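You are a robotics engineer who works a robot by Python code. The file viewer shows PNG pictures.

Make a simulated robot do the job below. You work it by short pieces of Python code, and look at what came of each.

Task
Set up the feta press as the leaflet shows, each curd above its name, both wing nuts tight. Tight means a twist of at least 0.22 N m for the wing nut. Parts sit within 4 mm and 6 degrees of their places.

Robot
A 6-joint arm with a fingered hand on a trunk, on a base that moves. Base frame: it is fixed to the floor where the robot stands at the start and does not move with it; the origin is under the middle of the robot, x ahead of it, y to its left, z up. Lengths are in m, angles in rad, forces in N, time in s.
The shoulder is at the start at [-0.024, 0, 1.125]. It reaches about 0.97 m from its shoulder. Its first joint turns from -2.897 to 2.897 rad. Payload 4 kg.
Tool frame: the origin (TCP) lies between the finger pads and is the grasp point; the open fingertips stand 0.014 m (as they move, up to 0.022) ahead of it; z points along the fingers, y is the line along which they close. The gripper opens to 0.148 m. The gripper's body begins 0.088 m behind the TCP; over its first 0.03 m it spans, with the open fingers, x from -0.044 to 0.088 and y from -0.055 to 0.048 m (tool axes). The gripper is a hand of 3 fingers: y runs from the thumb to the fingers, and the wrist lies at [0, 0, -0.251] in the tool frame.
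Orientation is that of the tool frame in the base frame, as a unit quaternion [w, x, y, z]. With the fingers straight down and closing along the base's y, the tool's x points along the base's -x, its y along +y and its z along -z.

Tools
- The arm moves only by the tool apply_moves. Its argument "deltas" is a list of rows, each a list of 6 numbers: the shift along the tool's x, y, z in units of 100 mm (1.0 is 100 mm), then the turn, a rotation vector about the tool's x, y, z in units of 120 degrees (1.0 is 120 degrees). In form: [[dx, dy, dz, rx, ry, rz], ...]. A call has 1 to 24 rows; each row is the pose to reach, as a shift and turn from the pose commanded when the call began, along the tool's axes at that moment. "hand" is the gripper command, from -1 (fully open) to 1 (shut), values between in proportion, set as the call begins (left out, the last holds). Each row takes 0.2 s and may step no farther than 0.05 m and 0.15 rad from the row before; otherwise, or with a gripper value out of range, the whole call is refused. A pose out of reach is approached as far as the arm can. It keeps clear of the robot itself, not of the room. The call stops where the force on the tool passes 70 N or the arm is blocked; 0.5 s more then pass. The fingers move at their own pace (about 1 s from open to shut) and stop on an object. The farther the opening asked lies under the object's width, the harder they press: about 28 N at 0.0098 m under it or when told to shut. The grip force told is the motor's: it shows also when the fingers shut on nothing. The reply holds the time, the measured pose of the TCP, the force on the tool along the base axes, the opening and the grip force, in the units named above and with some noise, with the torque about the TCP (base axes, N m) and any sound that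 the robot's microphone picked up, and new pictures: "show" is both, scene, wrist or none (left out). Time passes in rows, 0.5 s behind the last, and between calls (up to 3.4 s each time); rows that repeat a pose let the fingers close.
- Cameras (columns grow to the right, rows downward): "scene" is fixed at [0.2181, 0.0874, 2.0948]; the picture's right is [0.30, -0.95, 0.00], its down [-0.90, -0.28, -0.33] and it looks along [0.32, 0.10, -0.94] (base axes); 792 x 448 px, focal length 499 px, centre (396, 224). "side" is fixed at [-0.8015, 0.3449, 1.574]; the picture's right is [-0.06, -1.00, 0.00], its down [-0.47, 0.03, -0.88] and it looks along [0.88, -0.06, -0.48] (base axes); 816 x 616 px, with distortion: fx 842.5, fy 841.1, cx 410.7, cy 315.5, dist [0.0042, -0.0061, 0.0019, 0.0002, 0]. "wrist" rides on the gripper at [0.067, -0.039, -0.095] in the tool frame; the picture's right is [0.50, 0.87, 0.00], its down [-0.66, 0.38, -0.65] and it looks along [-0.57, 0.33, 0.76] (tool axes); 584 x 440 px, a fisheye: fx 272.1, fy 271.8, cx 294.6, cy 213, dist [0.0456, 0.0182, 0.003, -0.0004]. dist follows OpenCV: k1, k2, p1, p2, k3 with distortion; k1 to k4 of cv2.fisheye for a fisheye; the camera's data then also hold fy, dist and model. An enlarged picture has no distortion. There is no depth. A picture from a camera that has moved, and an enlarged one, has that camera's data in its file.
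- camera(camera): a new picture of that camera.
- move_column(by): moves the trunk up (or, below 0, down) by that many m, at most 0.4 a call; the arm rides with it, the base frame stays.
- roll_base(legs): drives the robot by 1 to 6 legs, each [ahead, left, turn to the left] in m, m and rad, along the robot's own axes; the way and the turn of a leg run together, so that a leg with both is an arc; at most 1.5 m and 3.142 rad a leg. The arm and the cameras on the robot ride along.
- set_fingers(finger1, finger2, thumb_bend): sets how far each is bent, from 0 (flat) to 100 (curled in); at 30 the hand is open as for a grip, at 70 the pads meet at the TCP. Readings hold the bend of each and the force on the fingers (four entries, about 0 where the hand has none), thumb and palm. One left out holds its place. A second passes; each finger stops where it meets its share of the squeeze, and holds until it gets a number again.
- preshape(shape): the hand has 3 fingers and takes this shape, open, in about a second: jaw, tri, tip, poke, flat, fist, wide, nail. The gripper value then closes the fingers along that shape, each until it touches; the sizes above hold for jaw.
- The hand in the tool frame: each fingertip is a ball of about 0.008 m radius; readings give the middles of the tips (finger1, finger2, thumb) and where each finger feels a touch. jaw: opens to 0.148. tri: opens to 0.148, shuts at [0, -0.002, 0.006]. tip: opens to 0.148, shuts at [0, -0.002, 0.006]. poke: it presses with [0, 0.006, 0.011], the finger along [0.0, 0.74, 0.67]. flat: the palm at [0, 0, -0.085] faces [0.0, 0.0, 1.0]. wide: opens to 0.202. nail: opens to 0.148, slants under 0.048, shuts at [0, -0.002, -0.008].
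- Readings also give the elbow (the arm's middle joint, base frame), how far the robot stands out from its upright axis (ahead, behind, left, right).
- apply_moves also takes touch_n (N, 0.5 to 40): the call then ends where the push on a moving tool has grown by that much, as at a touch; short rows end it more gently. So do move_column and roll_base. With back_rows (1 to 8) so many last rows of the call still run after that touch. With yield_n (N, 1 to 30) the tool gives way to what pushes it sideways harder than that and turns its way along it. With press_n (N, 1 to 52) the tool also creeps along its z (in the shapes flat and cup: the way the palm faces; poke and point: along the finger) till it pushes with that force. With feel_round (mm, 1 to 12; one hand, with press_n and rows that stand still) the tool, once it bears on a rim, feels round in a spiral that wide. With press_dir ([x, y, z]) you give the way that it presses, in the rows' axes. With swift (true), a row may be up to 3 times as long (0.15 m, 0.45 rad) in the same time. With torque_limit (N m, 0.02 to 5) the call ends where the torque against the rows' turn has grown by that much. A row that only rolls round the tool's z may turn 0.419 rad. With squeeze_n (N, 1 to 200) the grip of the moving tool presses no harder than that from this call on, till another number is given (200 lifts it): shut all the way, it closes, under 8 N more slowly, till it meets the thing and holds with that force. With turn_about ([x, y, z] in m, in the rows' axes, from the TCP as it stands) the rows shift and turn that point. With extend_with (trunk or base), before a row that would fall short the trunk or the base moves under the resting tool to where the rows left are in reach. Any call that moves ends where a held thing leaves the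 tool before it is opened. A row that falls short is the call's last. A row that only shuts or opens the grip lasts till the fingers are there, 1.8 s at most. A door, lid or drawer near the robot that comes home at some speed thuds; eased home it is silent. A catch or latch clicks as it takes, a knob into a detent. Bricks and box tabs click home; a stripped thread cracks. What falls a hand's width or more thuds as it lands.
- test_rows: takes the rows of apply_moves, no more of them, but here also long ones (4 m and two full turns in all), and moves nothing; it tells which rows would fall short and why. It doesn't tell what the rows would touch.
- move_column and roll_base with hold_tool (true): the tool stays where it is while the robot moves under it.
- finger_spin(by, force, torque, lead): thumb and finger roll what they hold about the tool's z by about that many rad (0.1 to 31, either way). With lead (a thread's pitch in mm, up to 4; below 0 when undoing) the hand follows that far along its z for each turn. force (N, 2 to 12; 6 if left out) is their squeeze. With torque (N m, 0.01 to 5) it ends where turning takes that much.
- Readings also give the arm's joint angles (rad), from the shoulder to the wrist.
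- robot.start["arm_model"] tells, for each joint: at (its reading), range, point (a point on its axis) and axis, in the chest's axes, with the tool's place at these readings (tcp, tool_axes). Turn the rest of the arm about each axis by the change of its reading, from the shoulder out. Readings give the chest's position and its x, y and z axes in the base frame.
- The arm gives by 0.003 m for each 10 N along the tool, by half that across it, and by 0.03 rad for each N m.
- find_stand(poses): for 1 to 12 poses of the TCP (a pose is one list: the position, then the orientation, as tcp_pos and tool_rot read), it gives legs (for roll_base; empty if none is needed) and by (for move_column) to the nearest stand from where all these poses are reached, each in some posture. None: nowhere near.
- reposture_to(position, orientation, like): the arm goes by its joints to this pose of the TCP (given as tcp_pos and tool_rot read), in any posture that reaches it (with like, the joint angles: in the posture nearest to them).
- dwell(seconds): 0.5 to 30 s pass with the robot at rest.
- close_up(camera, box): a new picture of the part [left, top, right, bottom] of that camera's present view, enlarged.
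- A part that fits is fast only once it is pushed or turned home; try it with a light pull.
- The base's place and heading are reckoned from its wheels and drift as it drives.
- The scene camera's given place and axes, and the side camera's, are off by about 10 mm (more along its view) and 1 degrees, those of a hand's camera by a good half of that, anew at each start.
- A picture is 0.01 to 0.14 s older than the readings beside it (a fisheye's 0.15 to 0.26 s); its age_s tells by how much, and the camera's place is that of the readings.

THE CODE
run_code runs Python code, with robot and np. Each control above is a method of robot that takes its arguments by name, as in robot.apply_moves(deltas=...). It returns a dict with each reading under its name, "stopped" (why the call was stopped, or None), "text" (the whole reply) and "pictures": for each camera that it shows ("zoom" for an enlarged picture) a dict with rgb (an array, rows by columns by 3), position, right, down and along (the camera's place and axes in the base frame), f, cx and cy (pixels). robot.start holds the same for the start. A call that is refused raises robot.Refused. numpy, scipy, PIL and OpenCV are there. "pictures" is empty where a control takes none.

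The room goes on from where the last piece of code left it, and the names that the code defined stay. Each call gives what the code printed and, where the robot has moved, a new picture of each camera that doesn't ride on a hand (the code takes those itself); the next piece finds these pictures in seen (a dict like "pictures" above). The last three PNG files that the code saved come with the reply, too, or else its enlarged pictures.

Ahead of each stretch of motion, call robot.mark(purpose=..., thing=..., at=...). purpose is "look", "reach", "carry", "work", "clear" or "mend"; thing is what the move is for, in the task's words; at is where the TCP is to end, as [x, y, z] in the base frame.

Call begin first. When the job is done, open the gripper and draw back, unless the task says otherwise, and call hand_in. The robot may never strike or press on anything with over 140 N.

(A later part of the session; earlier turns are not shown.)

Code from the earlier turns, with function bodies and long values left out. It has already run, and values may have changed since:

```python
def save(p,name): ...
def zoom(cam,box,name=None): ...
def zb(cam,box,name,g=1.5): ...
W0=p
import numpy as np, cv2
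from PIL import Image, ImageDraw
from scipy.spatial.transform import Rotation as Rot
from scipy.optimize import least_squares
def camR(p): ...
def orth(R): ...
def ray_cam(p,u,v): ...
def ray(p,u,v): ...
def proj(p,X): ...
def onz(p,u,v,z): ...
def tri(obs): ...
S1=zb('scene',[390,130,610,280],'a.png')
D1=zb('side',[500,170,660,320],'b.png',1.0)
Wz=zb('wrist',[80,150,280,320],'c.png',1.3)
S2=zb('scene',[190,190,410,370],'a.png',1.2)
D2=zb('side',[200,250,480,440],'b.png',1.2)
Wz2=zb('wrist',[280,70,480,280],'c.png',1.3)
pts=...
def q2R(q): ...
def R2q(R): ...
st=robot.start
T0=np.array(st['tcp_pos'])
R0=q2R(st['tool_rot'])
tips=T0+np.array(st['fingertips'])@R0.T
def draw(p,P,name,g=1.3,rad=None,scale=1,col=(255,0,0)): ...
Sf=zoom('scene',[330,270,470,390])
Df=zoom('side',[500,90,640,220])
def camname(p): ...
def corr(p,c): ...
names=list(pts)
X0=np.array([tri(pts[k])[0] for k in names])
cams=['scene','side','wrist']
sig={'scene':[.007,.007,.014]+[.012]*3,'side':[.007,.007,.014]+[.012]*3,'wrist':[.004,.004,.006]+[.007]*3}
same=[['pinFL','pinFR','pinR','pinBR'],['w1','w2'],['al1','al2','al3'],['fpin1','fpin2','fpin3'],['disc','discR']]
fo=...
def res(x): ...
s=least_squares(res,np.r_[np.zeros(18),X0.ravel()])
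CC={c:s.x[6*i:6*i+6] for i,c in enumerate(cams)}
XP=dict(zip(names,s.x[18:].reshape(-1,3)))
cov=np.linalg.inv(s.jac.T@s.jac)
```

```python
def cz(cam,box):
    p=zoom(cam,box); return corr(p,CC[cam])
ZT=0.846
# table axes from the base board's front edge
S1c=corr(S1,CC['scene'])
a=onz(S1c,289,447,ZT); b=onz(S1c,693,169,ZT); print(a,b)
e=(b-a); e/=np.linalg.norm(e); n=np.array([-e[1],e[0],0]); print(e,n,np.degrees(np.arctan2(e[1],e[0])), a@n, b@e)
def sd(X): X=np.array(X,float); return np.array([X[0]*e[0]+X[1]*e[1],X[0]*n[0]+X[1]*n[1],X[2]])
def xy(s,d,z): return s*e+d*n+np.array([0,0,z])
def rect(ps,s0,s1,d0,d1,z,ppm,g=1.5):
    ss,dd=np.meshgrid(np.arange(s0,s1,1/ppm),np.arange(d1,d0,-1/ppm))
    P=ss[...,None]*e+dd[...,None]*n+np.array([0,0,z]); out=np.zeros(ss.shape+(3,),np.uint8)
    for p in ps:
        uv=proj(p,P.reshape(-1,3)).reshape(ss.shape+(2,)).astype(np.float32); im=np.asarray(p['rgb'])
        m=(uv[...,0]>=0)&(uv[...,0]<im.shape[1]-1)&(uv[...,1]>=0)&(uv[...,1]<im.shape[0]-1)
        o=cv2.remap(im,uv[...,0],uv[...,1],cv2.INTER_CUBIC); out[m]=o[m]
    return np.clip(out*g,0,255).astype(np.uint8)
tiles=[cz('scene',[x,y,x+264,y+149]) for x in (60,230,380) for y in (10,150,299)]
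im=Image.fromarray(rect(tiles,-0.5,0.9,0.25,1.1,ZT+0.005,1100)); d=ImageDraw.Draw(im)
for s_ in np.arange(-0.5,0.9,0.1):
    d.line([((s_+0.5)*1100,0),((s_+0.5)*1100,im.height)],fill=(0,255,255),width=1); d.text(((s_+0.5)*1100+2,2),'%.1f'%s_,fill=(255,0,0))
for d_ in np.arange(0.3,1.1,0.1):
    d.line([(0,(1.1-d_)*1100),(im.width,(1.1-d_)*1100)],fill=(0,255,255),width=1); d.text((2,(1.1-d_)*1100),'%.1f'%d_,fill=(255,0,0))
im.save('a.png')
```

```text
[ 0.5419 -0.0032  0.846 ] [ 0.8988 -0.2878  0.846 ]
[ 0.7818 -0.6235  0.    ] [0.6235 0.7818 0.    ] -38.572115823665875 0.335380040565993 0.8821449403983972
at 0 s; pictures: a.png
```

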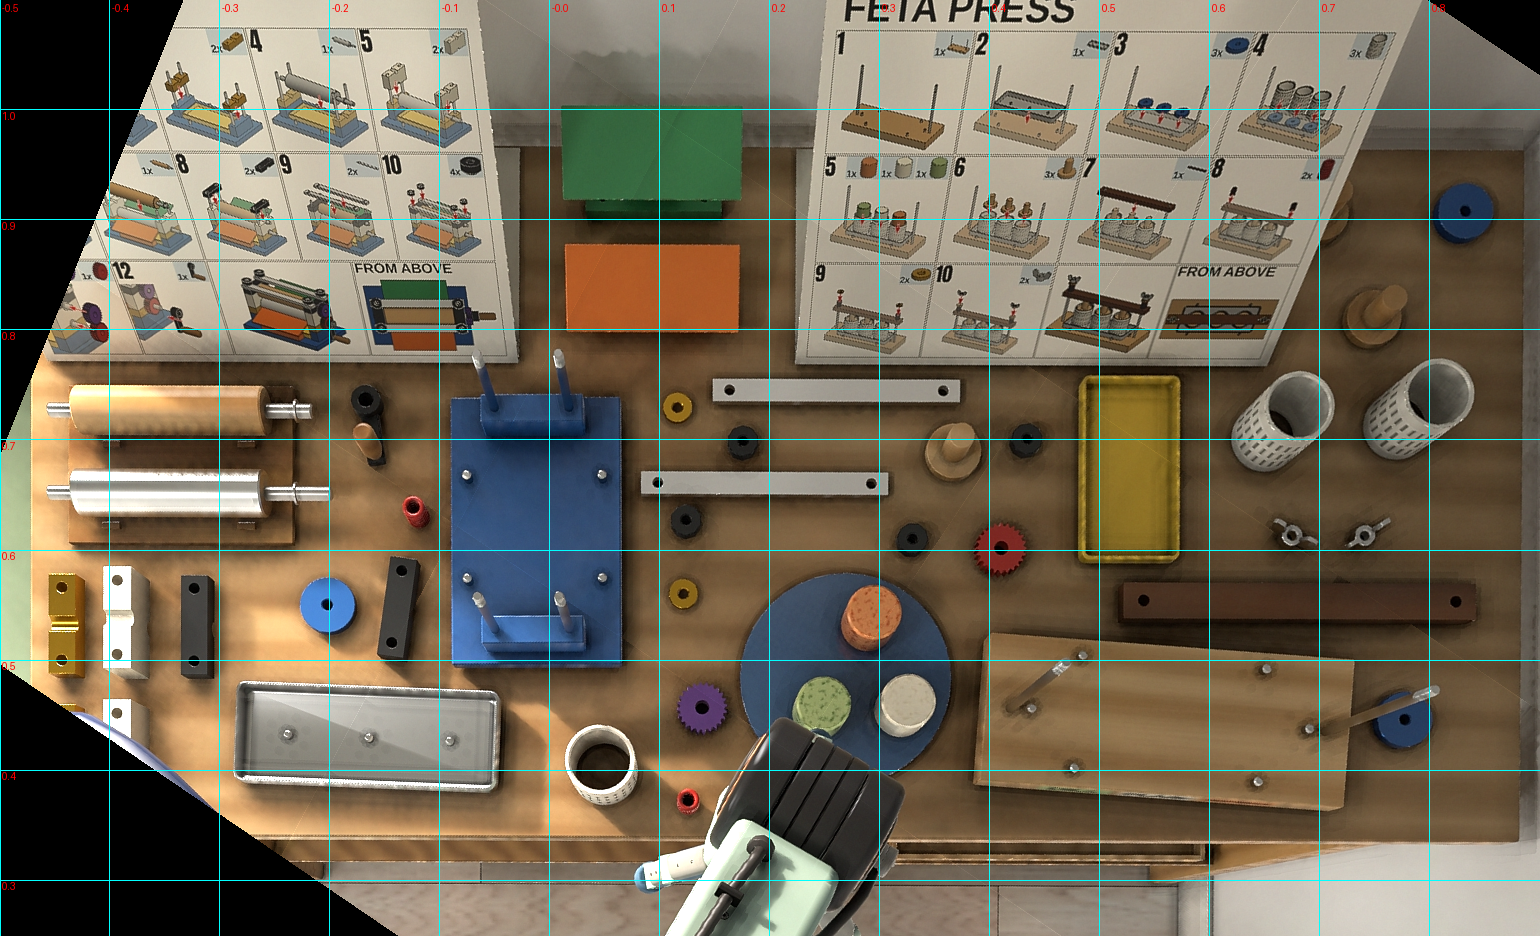

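```python
def Rdown(yaw):  # yaw = direction of tool y (thumb -> fingers) in the base frame
    y=np.array([np.cos(yaw),np.sin(yaw),0]); z=np.array([0,0,-1.]); return np.array([np.cross(y,z),y,z]).T
def pose(P,R): return list(map(float,np.r_[P,R2q(R)]))
TH=np.arctan2(n[1],n[0])
G={'tray':(-0.165,0.43,0.86),'discA':(-0.2,0.55,0.855),'discB':(0.777,0.445,0.855),'discC':(0.83,0.905,0.855),'mouldA':(0.047,0.4,0.9),'mouldC':(0.77,0.71,0.9),
 'folC':(0.70,0.90,0.89),'spr2':(-0.12,0.633,0.87),'rodR':(0.69,0.43,1.1),'rodL':(0.41,0.45,1.1),'press':(0.55,0.44,0.89),'w1':(0.116,0.73,0.85),'nutB':(0.74,0.61,0.86)}
for k,v in G.items():
    r=robot.find_stand(poses=[pose(xy(*v),Rdown(TH))]); print(k,xy(*v),r['text'])
print(r.keys())
for ks in (['tray','discA','spr2','rodR','rodL','press','discB','w1'],['discC','folC','mouldC','rodR','rodL','press','discB'],list(G)):
    r=robot.find_stand(poses=[pose(xy(*G[k]),Rdown(TH)) for k in ks[:12]]); print(ks,r['text'])
```

```text
tray [0.1391 0.4391 0.86  ] legs: []
by: 0.0
discA [0.1866 0.5547 0.855 ] legs: [[0.0, 0.075, 0.0]]
by: 0.0
discB [ 0.8849 -0.1365  0.855 ] legs: [[0.375, -0.075, 0.0]]
by: 0.0
discC [1.2132 0.19   0.855 ] legs: None
by: None
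mouldA [0.2861 0.2834 0.9   ] legs: []
by: 0.0
mouldC [1.0447 0.075  0.9   ] legs: [[0.525, -0.15, 0.0], [0.0, 0.0, 0.262]]
by: 0.0
folC [1.1084 0.2672 0.89  ] legs: None
by: None
spr2 [0.3009 0.5697 0.87  ] legs: [[0.075, 0.075, 0.0]]
by: 0.0
rodR [ 0.8076 -0.094   1.1   ] legs: [[0.3, -0.075, 0.0]]
by: 0.0
rodL [0.6011 0.0962 1.1   ] legs: [[0.15, 0.0, 0.0]]
by: 0.0
press [0.7043 0.0011 0.89  ] legs: [[0.15, 0.0, 0.0]]
by: 0.0
w1 [0.5458 0.4984 0.85  ] legs: [[0.225, 0.075, 0.0]]
by: 0.0
nutB [0.9589 0.0155 0.86  ] legs: [[0.45, -0.15, 0.0]]
by: 0.0
dict_keys(['stopped', 'text', 'legs', 'by', 'pictures'])
['tray', 'discA', 'spr2', 'rodR', 'rodL', 'press', 'discB', 'w1'] legs: [[0.3, 0.0, 0.0], [0.0, 0.0, 0.524]]
by: 0.0
['discC', 'folC', 'mouldC', 'rodR', 'rodL', 'press', 'discB'] legs: None
by: None
['tray', 'discA', 'discB', 'discC', 'mouldA', 'mouldC', 'folC', 'spr2', 'rodR', 'rodL', 'press', 'w1', 'nutB'] legs: None
by: None
at 0 s; pictures: scene, side
```

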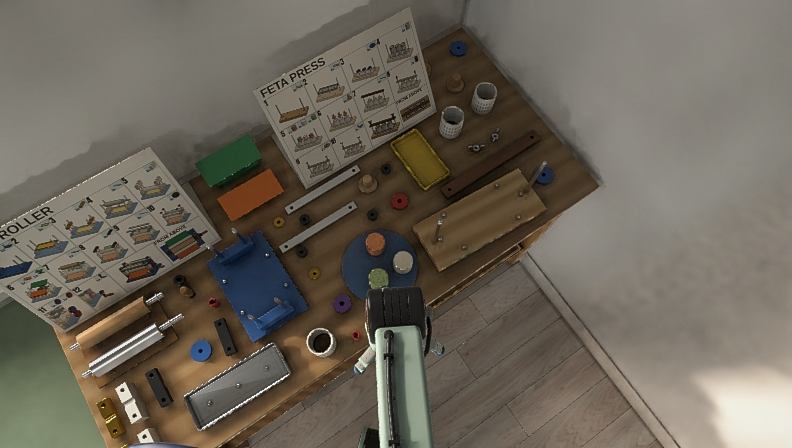

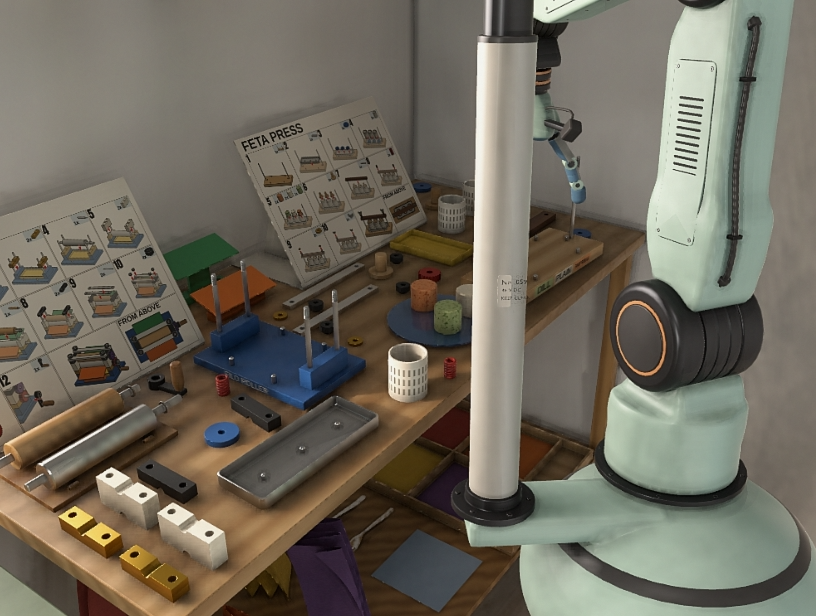

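```python
def lean(R,dirang,ang):  # tool z leans toward heading dirang by ang
    ax=np.array([np.sin(dirang),-np.cos(dirang),0]); return Rot.from_rotvec(ax*ang).as_matrix()@R
def fs(ps):
    r=robot.find_stand(poses=ps)
    if r['legs'] is None: return None
    x=y=h=0
    for a,l,t in r['legs']:
        x+=a*np.cos(h)-l*np.sin(h); y+=a*np.sin(h)+l*np.cos(h); h+=t
    return (np.round(sd([x,y,0])[:2],3),round(np.degrees(h)),r['by'])
print(lean(Rdown(0),0,0.3)[:,2])
for k in ['discC','folC']:
    for t in (10,20,30,40):
        print(k,t,fs([pose(xy(*G[k]),lean(Rdown(TH),TH-0.3,np.radians(t)))]))
for s_ in (-0.2,0.2,0.5,0.7):
    for d_ in (0.7,0.75,0.8,0.85,0.9,0.95):
        print(s_,d_,fs([pose(xy(s_,d_,0.87),Rdown(TH))]))
```

```text
[ 0.2955  0.     -0.9553]
discC 10 None
discC 20 None
discC 30 (array([0.504, 0.21 ]), 15, 0.0)
discC 40 (array([0.504, 0.21 ]), 15, 0.0)
folC 10 None
folC 20 (array([0.504, 0.21 ]), 15, 0.0)
folC 30 (array([0.504, 0.21 ]), 15, 0.0)
folC 40 (array([0.504, 0.21 ]), 15, 0.0)
-0.2 0.7 (array([-0.035,  0.164]), 0, 0.0)
-0.2 0.75 (array([-0.14 ,  0.176]), 0, 0.0)
-0.2 0.8 (array([-0.082,  0.223]), 15, 0.0)
-0.2 0.85 (array([-0.082,  0.223]), 15, 0.0)
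-0.2 0.9 None
-0.2 0.95 None
0.2 0.7 (array([0.071, 0.152]), 0, 0.0)
0.2 0.75 (array([0.129, 0.199]), 0, 0.0)
0.2 0.8 (array([0.129, 0.199]), 0, 0.0)
0.2 0.85 (array([0.129, 0.199]), 0, 0.0)
0.2 0.9 None
0.2 0.95 None
0.5 0.7 (array([0.34 , 0.175]), 0, 0.0)
0.5 0.75 (array([0.293, 0.234]), 30, 0.0)
0.5 0.8 (array([0.504, 0.21 ]), 15, 0.0)
0.5 0.85 (array([0.504, 0.21 ]), 15, 0.0)
0.5 0.9 None
0.5 0.95 None
0.7 0.7 (array([0.551, 0.151]), 0, 0.0)
0.7 0.75 (array([0.504, 0.21 ]), 15, 0.0)
0.7 0.8 (array([0.504, 0.21 ]), 15, 0.0)
0.7 0.85 (array([0.504, 0.21 ]), 90, 0.0)
0.7 0.9 None
0.7 0.95 None
at 0 s; pictures: scene, side
```

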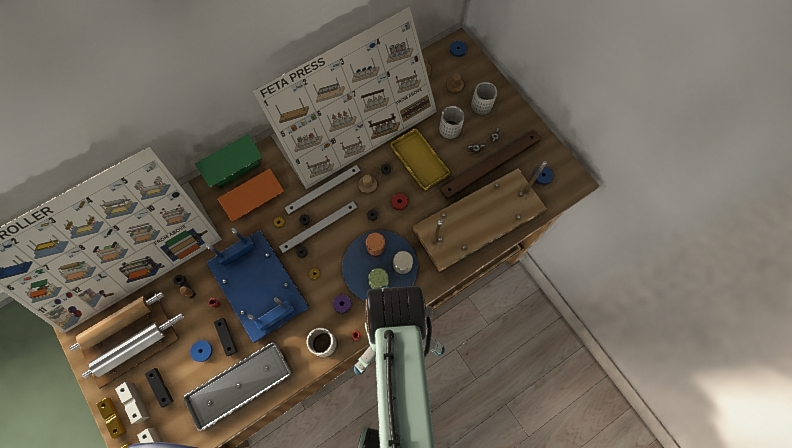

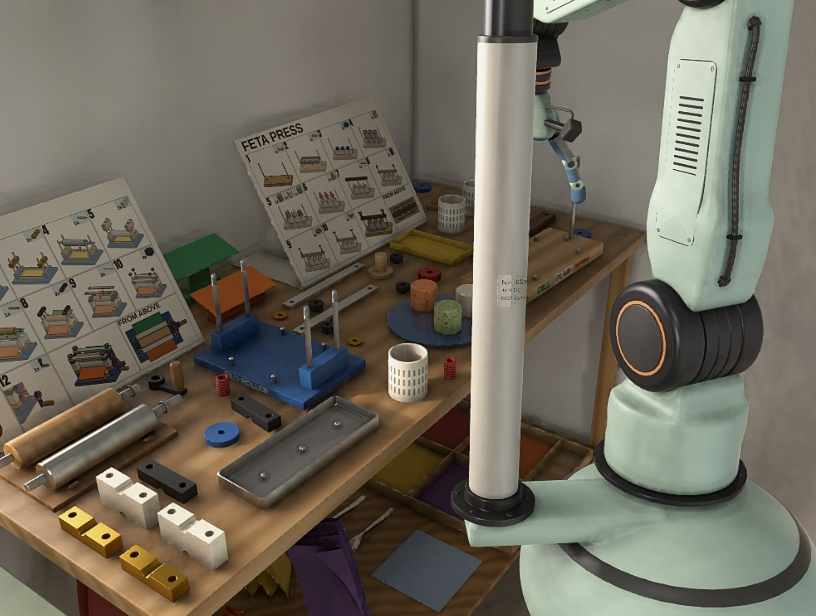

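```python
AM=robot.start['arm_model']
def fk_chest(q):
    R=np.eye(3); t=np.zeros(3); P=[]
    for i in range(7):
        a=np.array(AM['axis'][i],float); p=np.array(AM['point'][i],float)
        P.append(R@p+t)
        if np.linalg.norm(a)<0.5: continue
        Ri=Rot.from_rotvec(a/np.linalg.norm(a)*(q[i]-AM['at'][i])).as_matrix()
        t=R@(p-Ri@p)+t; R=R@Ri
    return R@np.array(AM['tcp'])+t, R@orth(np.array(AM['tool_axes']).T), np.array(P)
st=robot.start
Cp=np.array(st['chest position']); Ca=orth(np.array(st['chest axes']).T)
p_,R_,P_=fk_chest(st['joint angles']); print(Cp+Ca@p_, Ca@R_, Cp+P_@Ca.T)
for el in (0.035,0.2,0.4,2.56):
    q=list(st['joint angles']); q[3]=el; P=fk_chest(q)[2]; print(el,np.linalg.norm(P[5]-P[1]))
def rows_to(P0,R0,poses):
    return [list(np.r_[R0.T@(np.array(P)-P0)/0.1, Rot.from_matrix(R0.T@R).as_rotvec()/np.radians(120)]) for P,R in poses]
for xx in (0.66,0.68,0.69,0.70,0.72,0.76,0.85):
    r=robot.test_rows(deltas=rows_to(T0,R0,[(np.array([xx,0,0.86]),R0)])); print(xx,r['text'])
print(r.keys())
```

```text
[0.3265 0.1144 1.1516] [[-1.      0.0012  0.0009]
 [ 0.0012  1.     -0.0009]
 [-0.0009 -0.0009 -1.    ]] [[-0.0465 -0.0002  0.9589]
 [-0.0244 -0.0002  1.1249]
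 [-0.0235 -0.0054  1.2371]
 [ 0.0142 -0.0043  1.4992]
 [ 0.1238  0.0362  1.492 ]
 [ 0.3262  0.1146  1.4023]
 [ 0.3263  0.1145  1.3322]]
0.035 0.7211739269899847
0.2 0.7239591396857072
0.4 0.7207438659823289
2.56 0.2806904913204365
0.66 every row is in reach
fingertips at the last pose, as now bent (base frame): [[0.59, 0.04, 0.853], [0.732, 0.04, 0.853], [0.661, -0.083, 0.853]]
0.68 every row is in reach
fingertips at the last pose, as now bent (base frame): [[0.61, 0.04, 0.853], [0.752, 0.04, 0.853], [0.681, -0.083, 0.853]]
0.69 every row is in reach
fingertips at the last pose, as now bent (base frame): [[0.62, 0.04, 0.853], [0.762, 0.04, 0.853], [0.691, -0.083, 0.853]]
0.7 every row is in reach
fingertips at the last pose, as now bent (base frame): [[0.63, 0.04, 0.853], [0.772, 0.04, 0.853], [0.701, -0.083, 0.853]]
0.72 would fall short: row 1 (row 1: the arm is stretched; short by 0.029 m and 0.0 rad; no clear posture reaches the last pose from here; it does with the base 0.1 m ahead and 0.0 to the left; it does with the tool turned by [0.367, -0.367, 0.0] rad about the base axes; with extend_with the robot looks for a place from which the rows are in reach)
fingertips at the last pose, as now bent (base frame): [[0.65, 0.04, 0.853], [0.792, 0.04, 0.853], [0.721, -0.083, 0.853]]
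0.76 would fall short: row 1 (row 1: the arm is stretched; short by 0.077 m and 0.0 rad; no clear posture reaches the last pose from here; it does with the base 0.2 m ahead and 0.0 to the left; it does with the tool turned by [0.0, -0.524, 0.0] rad about the base axes; with extend_with the robot looks for a place from which the rows are in reach)
fingertips at the last pose, as now bent (base frame): [[0.69, 0.04, 0.853], [0.832, 0.04, 0.853], [0.761, -0.083, 0.853]]
0.85 would fall short: row 1 (row 1: the arm is stretched; short by 0.181 m and 0.0 rad; no clear posture reaches the last pose from here; it does with the base 0.3 m ahead and 0.0 to the left; with extend_with the robot looks for a place from which the rows are in reach)
fingertips at the last pose, as now bent (base frame): [[0.78, 0.04, 0.853], [0.922, 0.04, 0.853], [0.851, -0.083, 0.853]]
dict_keys(['stopped', 'text', 'would fall short', 'fingertips at the last pose, as now bent (base frame)', 'pictures'])
at 0 s; pictures: scene, side
```

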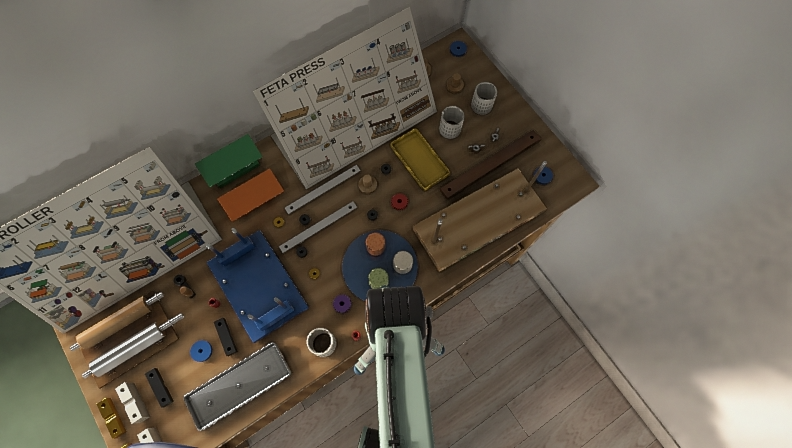

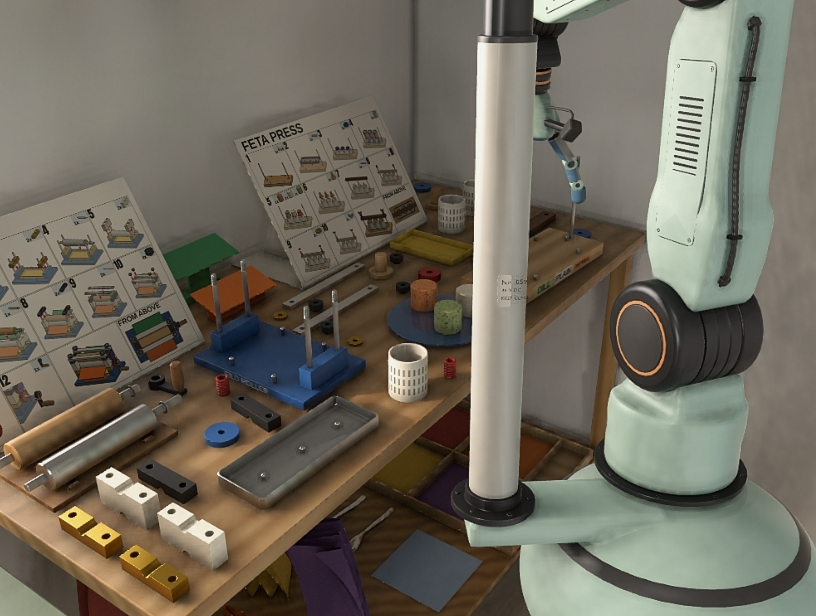

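```python
Dw=corr(seen['side'],CC['side'])
def circ(c,r,R=np.eye(3),N=72):
    t=np.linspace(0,2*np.pi,N+1); return np.array(c)+r*(np.outer(np.cos(t),R[:,0])+np.outer(np.sin(t),R[:,1]))
def overlay(p,curves,name,g=1.2,scale=1,cols=None,crop=None):
    im=Image.fromarray(np.clip(np.asarray(p['rgb']).astype(float)*g,0,255).astype(np.uint8))
    if scale!=1: im=im.resize((int(im.width*scale),int(im.height*scale)),Image.LANCZOS)
    d=ImageDraw.Draw(im); C=[(255,0,0),(0,255,0),(0,255,255),(255,255,0),(255,0,255),(255,128,0)]
    for i,c in enumerate(curves):
        uv=(np.atleast_2d(proj(p,c))+0.5)*scale-0.5; col=C[i%6] if cols is None else cols
        if len(uv)==1: u,v=uv[0]; d.line([(u-4,v),(u+4,v)],fill=col); d.line([(u,v-4),(u,v+4)],fill=col)
        else: d.line([tuple(x) for x in uv],fill=col)
    if crop: im=im.crop(crop)
    im.save(name)
cs=[circ(Cp+Ca@[0.03,0,-0.1675],0.08,Ca),circ(Cp+Ca@[0.0,0,-0.23],0.13,Ca),circ(Cp+Ca@[0.0,0,-0.30],0.17,Ca),circ(Cp+Ca@[0.03,0,-0.30],0.17,Ca)]
overlay(Dw,cs,'a.png',scale=1.5)
zb('side',[430,380,816,616],'b.png',1.0)
zb('scene',[330,330,620,448],'c.png',1.5)
```

```text
at 0 s; pictures: a.png, b.png, c.png
```

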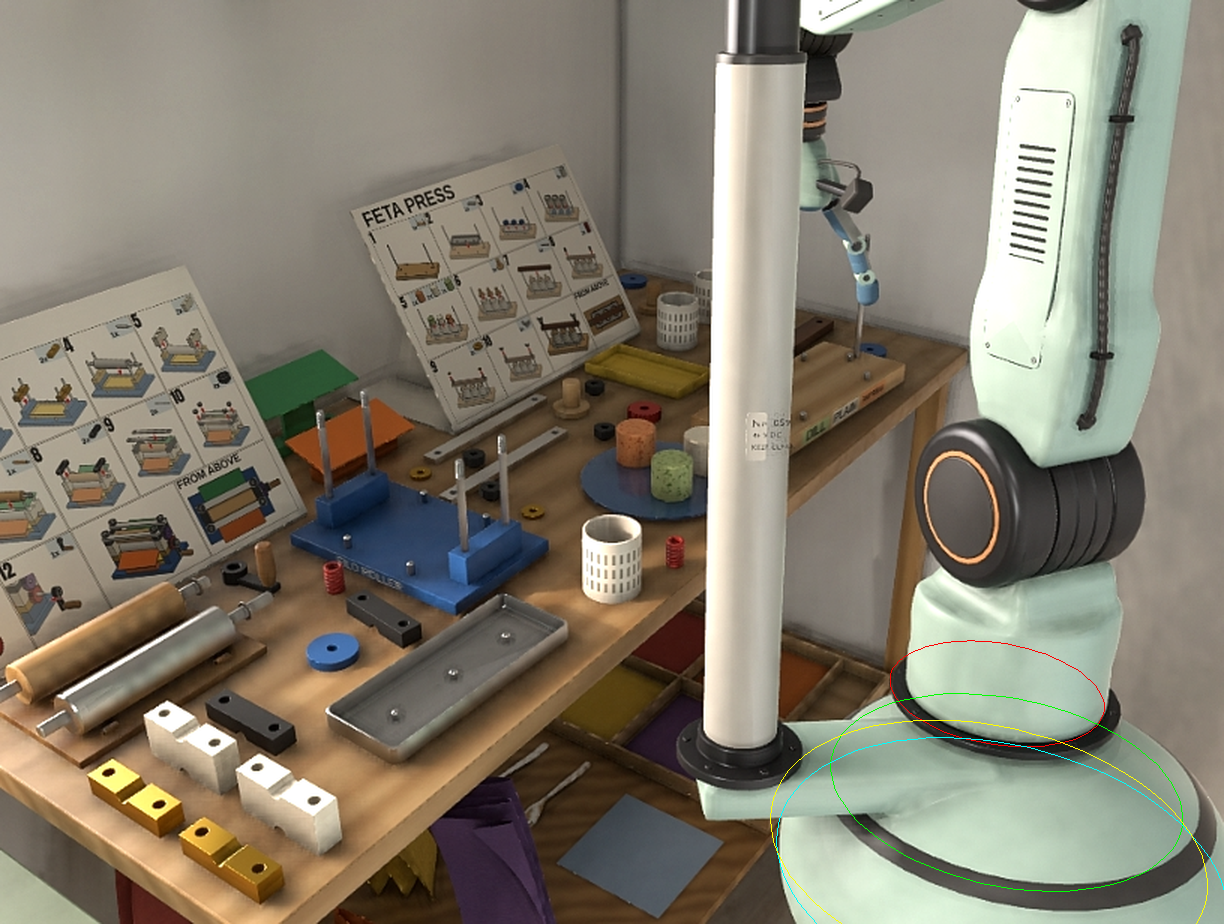

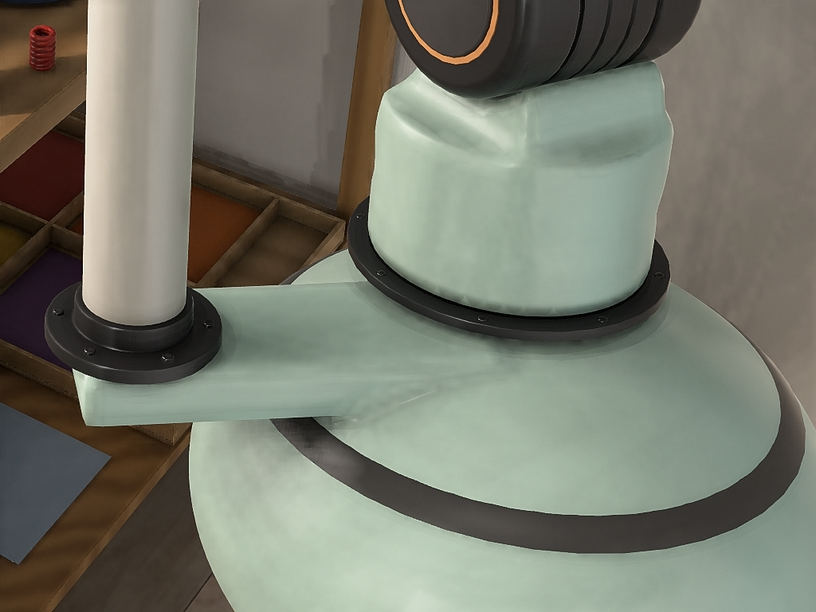

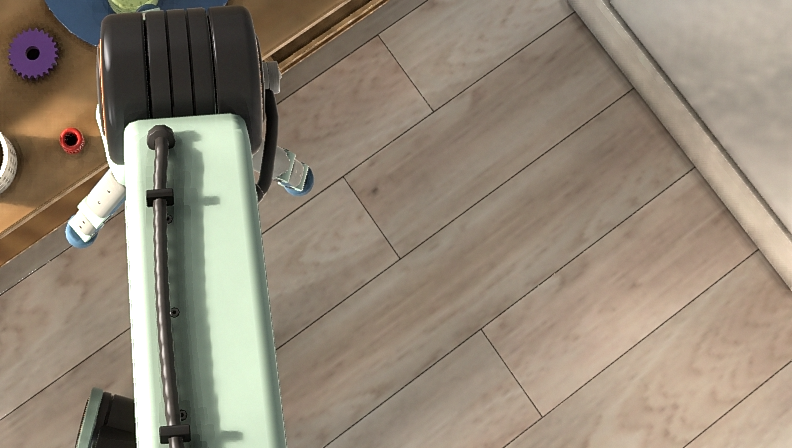

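```python
found={}
for s_ in np.arange(-0.1,0.86,0.06):
    last=None
    for d_ in np.arange(0.83,0.95,0.01):
        f=fs([pose(xy(s_,d_,0.87),Rdown(TH))])
        if f is None: break
        last=(round(d_,2),f); found[(tuple(f[0]),f[1],f[2])]=1
    print(round(s_,2),last)
for k in sorted(found,key=lambda k:k[0][1]): print(k)
zb('side',[195,410,255,455],'a.png',1.0)
zb('side',[375,330,475,405],'b.png',1.0)
zb('side',[210,390,390,510],'c.png',1.0)
```

```text
-0.1 (np.float64(0.89), (array([-0.082,  0.223]), 15, 0.0))
-0.04 (np.float64(0.88), (array([-0.082,  0.223]), 15, 0.0))
0.02 (np.float64(0.88), (array([-0.082,  0.223]), 15, 0.0))
0.08 (np.float64(0.87), (array([0.129, 0.199]), 0, 0.0))
0.14 (np.float64(0.88), (array([0.293, 0.234]), 30, 0.0))
0.2 (np.float64(0.89), (array([0.293, 0.234]), 30, 0.0))
0.26 (np.float64(0.89), (array([0.293, 0.234]), 30, 0.0))
0.32 (np.float64(0.89), (array([0.293, 0.234]), 30, 0.0))
0.38 (np.float64(0.89), (array([0.293, 0.234]), 30, 0.0))
0.44 (np.float64(0.88), (array([0.293, 0.234]), 30, 0.0))
0.5 (np.float64(0.87), (array([0.504, 0.21 ]), 15, 0.0))
0.56 (np.float64(0.87), (array([0.504, 0.21 ]), 15, 0.0))
0.62 (np.float64(0.87), (array([0.504, 0.21 ]), 90, 0.0))
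0.68 (np.float64(0.85), (array([0.504, 0.21 ]), 15, 0.0))
0.74 (np.float64(0.84), (array([0.504, 0.21 ]), 90, 0.0))
0.8 None
((np.float64(0.129), np.float64(0.199)), 0, 0.0)
((np.float64(0.504), np.float64(0.21)), 15, 0.0)
((np.float64(0.504), np.float64(0.21)), 90, 0.0)
((np.float64(0.024), np.float64(0.211)), 15, 0.0)
((np.float64(-0.082), np.float64(0.223)), 15, 0.0)
((np.float64(0.293), np.float64(0.234)), 30, 0.0)
at 0 s; pictures: scene, side, a.png, b.png, c.png
```

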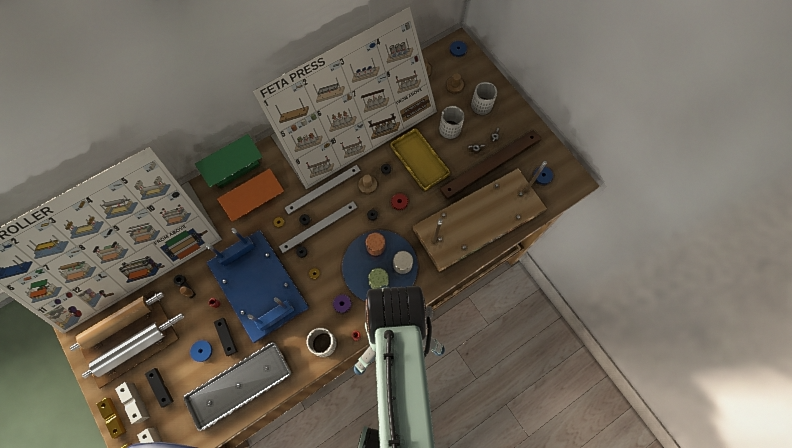

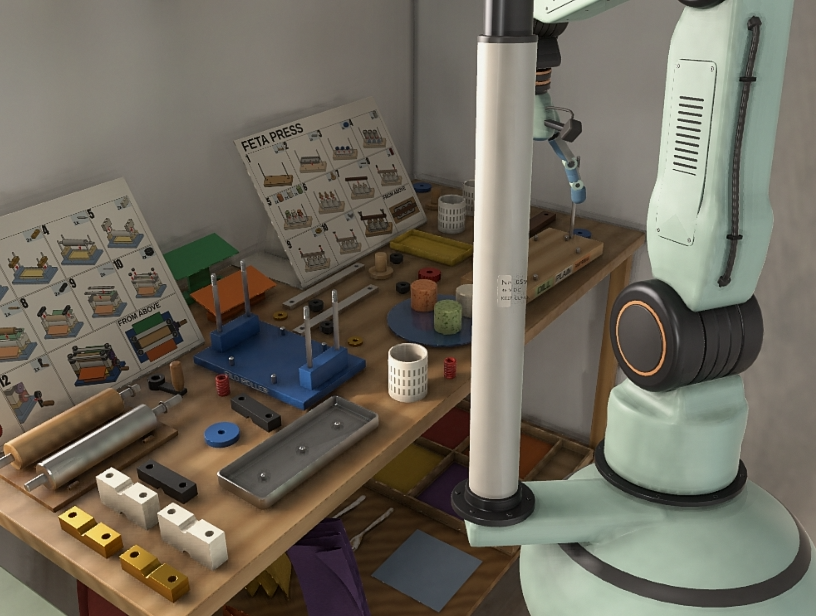

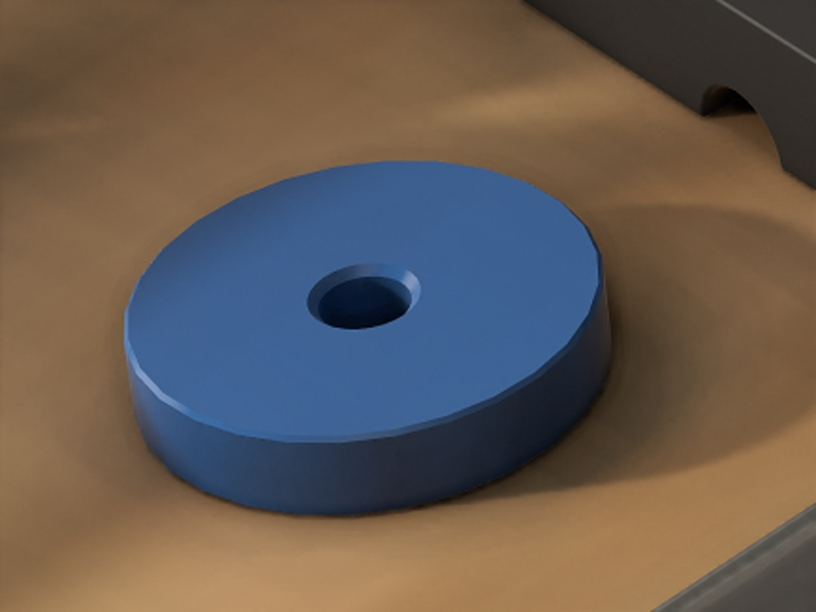

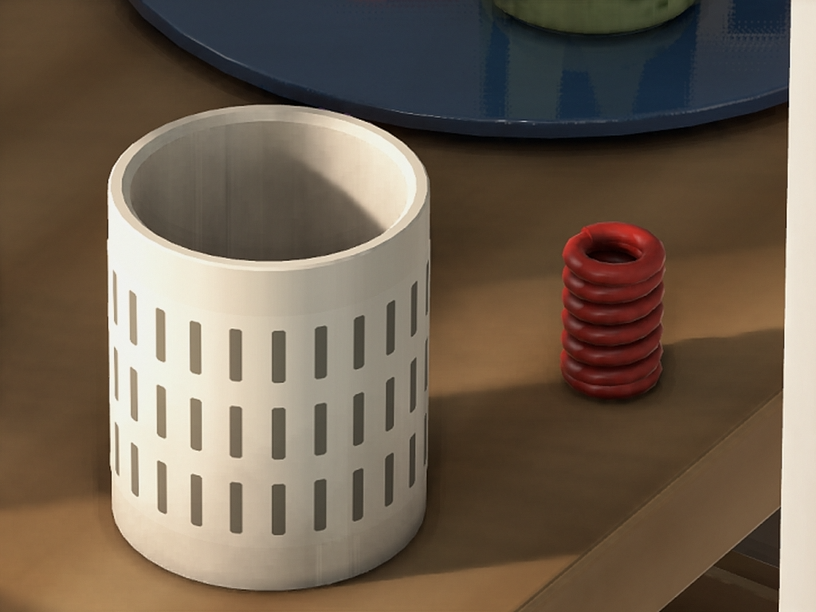

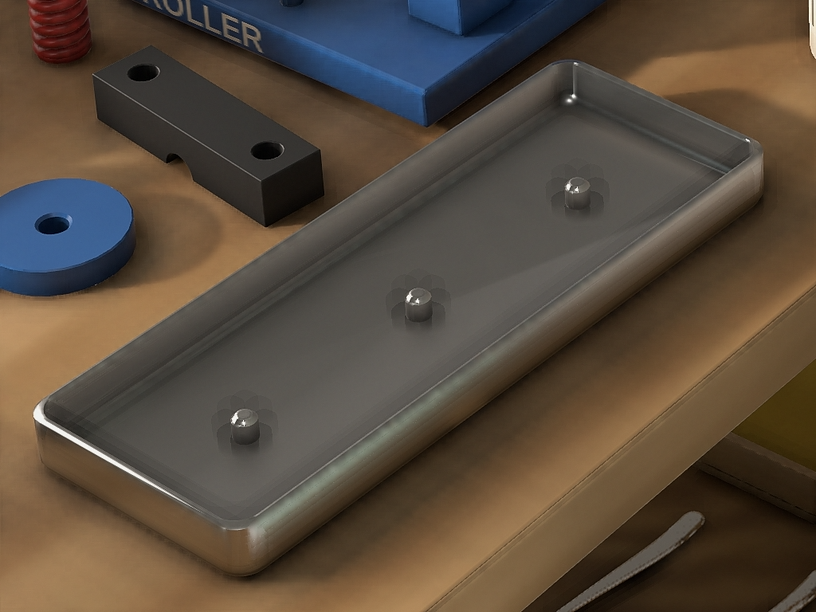

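```python
lib2 = r'''
from scipy.ndimage import map_coordinates, gaussian_filter
def Rz(a): return Rot.from_rotvec([0,0,a]).as_matrix()
def wp(p,CCs=None,STs=None):
    """raw picture -> corrected picture in the table frame"""
    CCs=CCs or CC; STs=STs or ST
    q=corr(p,CCs[p['cam']]); s=STs[p['stand']]; R=Rz(s[2])
    q['position']=R@q['position']+[s[0],s[1],0]
    for k in ('right','down','along'): q[k]=R@q[k]
    return q
def shot(cam,box=None):
    if box is None: p=robot.camera(camera=cam)['pictures'][cam]
    else: p=robot.close_up(camera=cam,box=[float(b) for b in box])['pictures']['zoom']
    p=dict(p); p['cam']=cam; p['stand']=0 if (cam=='side' and SIDE_FIXED) else STAND; p['pose']=POSE_ID
    return p
FULL={}
def full(cam):
    k=(cam,POSE_ID)
    if k not in FULL: FULL[k]=shot(cam)
    return FULL[k]
def look(cam,X,half,minpx=None):
    """enlarged picture round world point X, about +-half metres"""
    f=wp(full(cam)); u,v=proj(f,X); H,W=f['rgb'].shape[:2]
    h=half*f['f']/np.linalg.norm(np.array(X)-f['position']); h=max(h,minpx or H/12)
    w=h*(1 if cam=='wrist' else W/H)
    if not(0<=u<W and 0<=v<H): return None
    return shot(cam,[max(0,u-w),max(0,v-h),min(W,u+w),min(H,v+h)])
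def sample(im,uv): return np.stack([map_coordinates(im[...,c],[uv[...,1],uv[...,0]],order=1,mode='nearest') for c in range(3)],-1)
def prep(p,sg=1.0):
    if '_g' not in p: p['_g']=gaussian_filter(np.sqrt(np.asarray(p['rgb']).astype(float)+4)*16,(sg,sg,0))
    return p['_g']
def edgefit(ps,model,x0,wins=(8,4,3,2),prior=None,minstr=1.5,feat=None,verbose=False):
    """ps: world pictures; model(x,p)->(points,tangents)"""
    x=np.array(x0,float); x0=x.copy()
    for w in wins:
        obs=[]
        for p in ps:
            P,T=model(x,p); uv=proj(p,P); t=proj(p,P+1e-4*T)-uv; t/=np.linalg.norm(t,axis=1)[:,None]+1e-12; nr=np.c_[-t[:,1],t[:,0]]
            o=np.arange(-w-1,w+1.01,0.25); im=prep(p); H,W=im.shape[:2]
            S=np.mean([sample(im,uv[:,None]+o[None,:,None]*nr[:,None]+k*t[:,None]) for k in (-1.5,0,1.5)],0)
            if feat is not None: S=S@np.array(feat,float).reshape(3,-1)
            g=np.linalg.norm(S[:,8:]-S[:,:-8],axis=-1)/2; oo=o[4:-4]
            j=np.argmax(g*(1-0.25*(oo/w)**2),1); s=g[np.arange(len(j)),j]
            ok=(s>minstr)&(j>0)&(j<len(oo)-1)&(uv[:,0]>w)&(uv[:,0]<W-w)&(uv[:,1]>w)&(uv[:,1]<H-w)
            obs.append((p,uv+oo[j][:,None]*nr,nr,ok))
        def f(x):
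            r=[np.sum((proj(p,model(x,p)[0])-e_)*nr,1)[ok] for p,e_,nr,ok in obs]
            if prior is not None: r.append((x-x0)/np.array(prior))
            return np.concatenate(r)
        s=least_squares(f,x,loss='cauchy',f_scale=max(0.6,w/4),x_scale=1e-3); x=s.x
    nin=int(np.sum(np.abs(s.fun)<1.0)); ntot=sum(len(o[3]) for o in obs)
    return x,dict(inl=nin/ntot,med=float(np.median(np.abs(s.fun))),obs=obs)
def cpts(c,r,a0=0,a1=2*np.pi,N=72,R=None):
    t=np.linspace(a0,a1,N,endpoint=False); R=np.eye(3) if R is None else R
    return np.array(c)+r*(np.outer(np.cos(t),R[:,0])+np.outer(np.sin(t),R[:,1])), np.outer(-np.sin(t),R[:,0])+np.outer(np.cos(t),R[:,1])
def lpts(a,b,N=30):
    a=np.array(a,float); b=np.array(b,float); t=np.linspace(0,1,N)[:,None]; return a+(b-a)*t, np.tile((b-a)/np.linalg.norm(b-a),(N,1))
def cat(*L): return np.concatenate([l[0] for l in L]),np.concatenate([l[1] for l in L])
def cyl(p,c,r,h,ch=0.0,bottom=True,sides=True,R=None,top='full'):
    """upright cylinder, c = centre of the top; visible edges from picture p"""
    R=np.eye(3) if R is None else R; c=np.array(c,float)
    v=R.T@(p['position']-c); a=np.arctan2(v[1],v[0]); b=np.arccos(min(0.95,r/max(np.hypot(v[0],v[1]),1e-6))); z=R[:,2]
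    L=[cpts(c,r-ch,a+b,a+2*np.pi-b,40,R)]
    if top=='full': L.append(cpts(c,r-ch,a-b,a+b,30,R))
    if bottom: L.append(cpts(c-z*(h-ch),r,a-b,a+b,30,R))
    if sides:
        for sg in (-1,1):
            o=r*(np.cos(a+sg*b)*R[:,0]+np.sin(a+sg*b)*R[:,1]); L.append(lpts(c+o-z*h*0.1,c+o-z*h*0.9,max(4,int(h/0.003))))
    return cat(*L)
def dots(p,P,g=1.4,size=None,extra=None):
    im=Image.fromarray(np.clip(np.asarray(p['rgb']).astype(float)*g,0,255).astype(np.uint8)); d=ImageDraw.Draw(im)
    for PP,col in ((P,(255,0,0)),(extra,(0,255,0))):
        if PP is None: continue
        for u,v in np.atleast_2d(proj(p,PP)): d.ellipse([u-.8,v-.8,u+.8,v+.8],fill=col)
    return im
def sheet(ims,name,cols=3,w=500):
    ims=[i.resize((w,int(i.height*w/i.width)),Image.LANCZOS) if i.width!=w else i for i in ims]; h=max(i.height for i in ims)
    o=Image.new('RGB',(w*min(cols,len(ims)),h*((len(ims)+cols-1)//cols)))
    for k,i in enumerate(ims): o.paste(i,(w*(k%cols),h*(k//cols)))
    o.save(name)
def cropat(im,p,X,half):
    u,v=proj(p,X); h=half*p['f']/np.linalg.norm(np.array(X)-p['position']); return im.crop((int(u-h),int(v-h),int(u+h),int(v+h)))
'''
open('lib2.py','w').write(lib2); exec(lib2)
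ST={0:np.array([0,0,-np.arctan2(e[1],e[0])])}; STAND=0; POSE_ID=0; SIDE_FIXED=True
r=robot.camera(camera='wrist'); print(r.keys())
ims=[]
def fitcyl(name,c,r,h,cams=('scene','side'),ch=0.0005,half=None):
    ps=[look(cm,np.array(c)-[0,0,h/2],half or max(r,h)*1.5) for cm in cams]; ps=[wp(p) for p in ps if p is not None]
    m=lambda x,p: cyl(p,x[:3],x[3],x[4],ch)
    x,inf=edgefit(ps,m,list(c)+[r,h],wins=(14,8,4,3,2),prior=[.02,.02,.01,.005,.01])
    print(name,x,'bottom %.4f'%(x[2]-x[4]),round(inf['inl'],2))
    for p in ps: ims.append(cropat(dots(p,m(x,p)[0]),p,x[:3]-[0,0,x[4]/2],max(r,h/2)*1.6))
    return x
fitcyl('discA',sd(XP['disc']),0.025,0.010)
fitcyl('mouldA',sd(XP['mould']),0.031,0.072)
fitcyl('w1',sd(XP['w1']),0.0125,0.005)
fitcyl('w2',sd(XP['w2']),0.0125,0.005)
fitcyl('spr1',sd(XP['spr1']),0.0095,0.031)
g=onz(wp(dict(S2,cam='scene',stand=0)),591,218,0.895); fitcyl('green',g,0.024,0.044,ch=0.002)
sheet(ims,'a.png',4,380)
```

```text
dict_keys(['stopped', 'text', 'taken', 'pictures'])
discA [-0.2011  0.5484  0.8567  0.0251  0.0099] bottom 0.8468 0.85
Traceback (most recent call last):
  File "code18", line 97, in <module>
    fitcyl('mouldA',sd(XP['mould']),0.031,0.072)
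    ~~~~~~^^^^^^^^^^^^^^^^^^^^^^^^^^^^^^^^^^^^^^
  File "code18", line 92, in fitcyl
    x,inf=edgefit(ps,m,list(c)+[r,h],wins=(14,8,4,3,2),prior=[.02,.02,.01,.005,.01])
          ~~~~~~~^^^^^^^^^^^^^^^^^^^^^^^^^^^^^^^^^^^^^^^^^^^^^^^^^^^^^^^^^^^^^^^^^^^
ValueError: operands could not be broadcast together with shapes (148,2) (146,2)
at 0 s; pictures: 204_zoom.png, 205_zoom.png, 206_zoom.png
```

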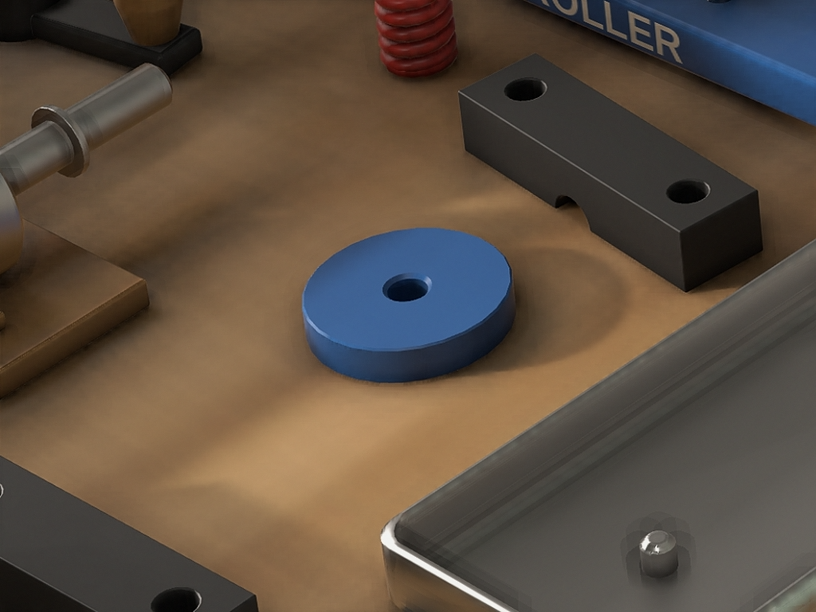

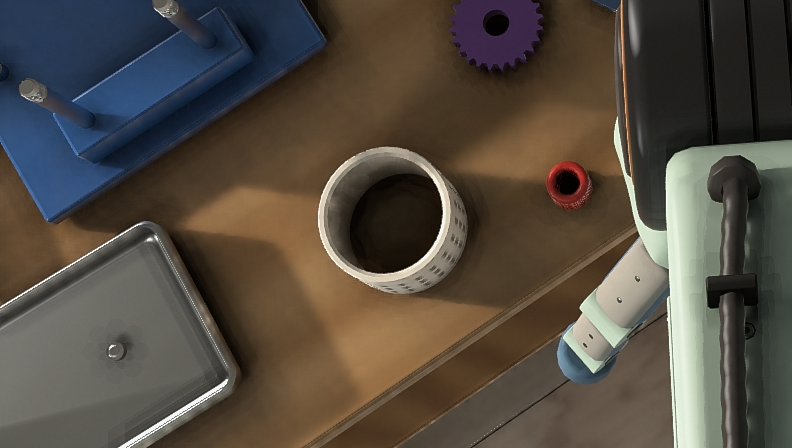

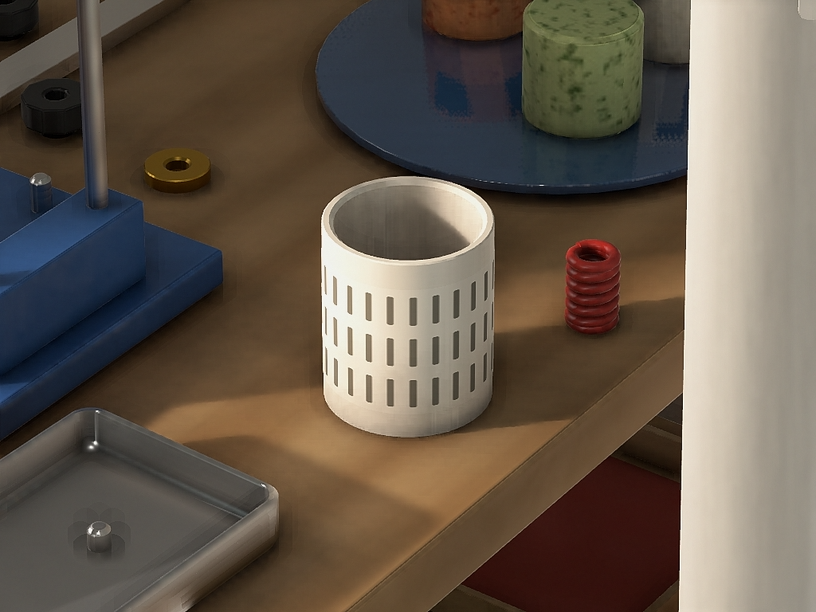

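```python
def cyl(p,c,r,h,ch=0.0,bottom=True,sides=12,R=None,top='full'):
    R=np.eye(3) if R is None else R; c=np.array(c,float)
    v=R.T@(p['position']-c); a=np.arctan2(v[1],v[0]); b=np.arccos(min(0.95,r/max(np.hypot(v[0],v[1]),1e-6))); z=R[:,2]
    L=[cpts(c,r-ch,a+b,a+2*np.pi-b,40,R)]
    if top=='full': L.append(cpts(c,r-ch,a-b,a+b,30,R))
    if bottom: L.append(cpts(c-z*(h-ch),r,a-b,a+b,30,R))
    if sides:
        for sg in (-1,1):
            o=r*(np.cos(a+sg*b)*R[:,0]+np.sin(a+sg*b)*R[:,1]); L.append(lpts(c+o-z*h*0.1,c+o-z*h*0.9,sides))
    return cat(*L)
ims=[]
def fitcyl(name,c,r,h,cams=('scene','side'),ch=0.0005,half=None):
    ps=[look(cm,np.array(c)-[0,0,h/2],half or max(r,h/2)*1.6) for cm in cams]; ps=[wp(p) for p in ps if p is not None]
    ns=max(3,int(h/0.003)); m=lambda x,p: cyl(p,x[:3],x[3],x[4],ch,sides=ns)
    x,inf=edgefit(ps,m,list(c)+[r,h],wins=(10,6,4,3,2),prior=[.02,.02,.01,.005,.01])
    print(name,x,'bottom %.4f'%(x[2]-x[4]),round(inf['inl'],2))
    for p in ps: ims.append(cropat(dots(p,m(x,p)[0]),p,x[:3]-[0,0,x[4]/2],max(r,h/2)*1.6))
    return x
fitcyl('discA',sd(XP['disc']),0.025,0.010)
fitcyl('mouldA',sd(XP['mould']),0.031,0.072)
fitcyl('w1',sd(XP['w1']),0.0125,0.005)
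fitcyl('w2',sd(XP['w2']),0.0125,0.005)
fitcyl('spr1',sd(XP['spr1']),0.0095,0.031)
g=onz(wp(dict(S2,cam='scene',stand=0)),591,218,0.895); fitcyl('green',g,0.024,0.044,ch=0.002)
sheet(ims,'a.png',4,380)
```

```text
discA [-0.2011  0.5484  0.8567  0.0251  0.0099] bottom 0.8468 0.85
mouldA [0.0495 0.3978 0.9178 0.0302 0.0712] bottom 0.8466 0.66
w1 [0.1157 0.729  0.853  0.0135 0.0056] bottom 0.8474 0.9
w2 [0.1212 0.5597 0.8524 0.0134 0.0005] bottom 0.8519 0.79
spr1 [0.128  0.3699 0.8755 0.0081 0.0303] bottom 0.8452 0.61
green [0.2447 0.4515 0.8971 0.0249 0.0427] bottom 0.8543 0.54
at 0 s; pictures: a.png
```

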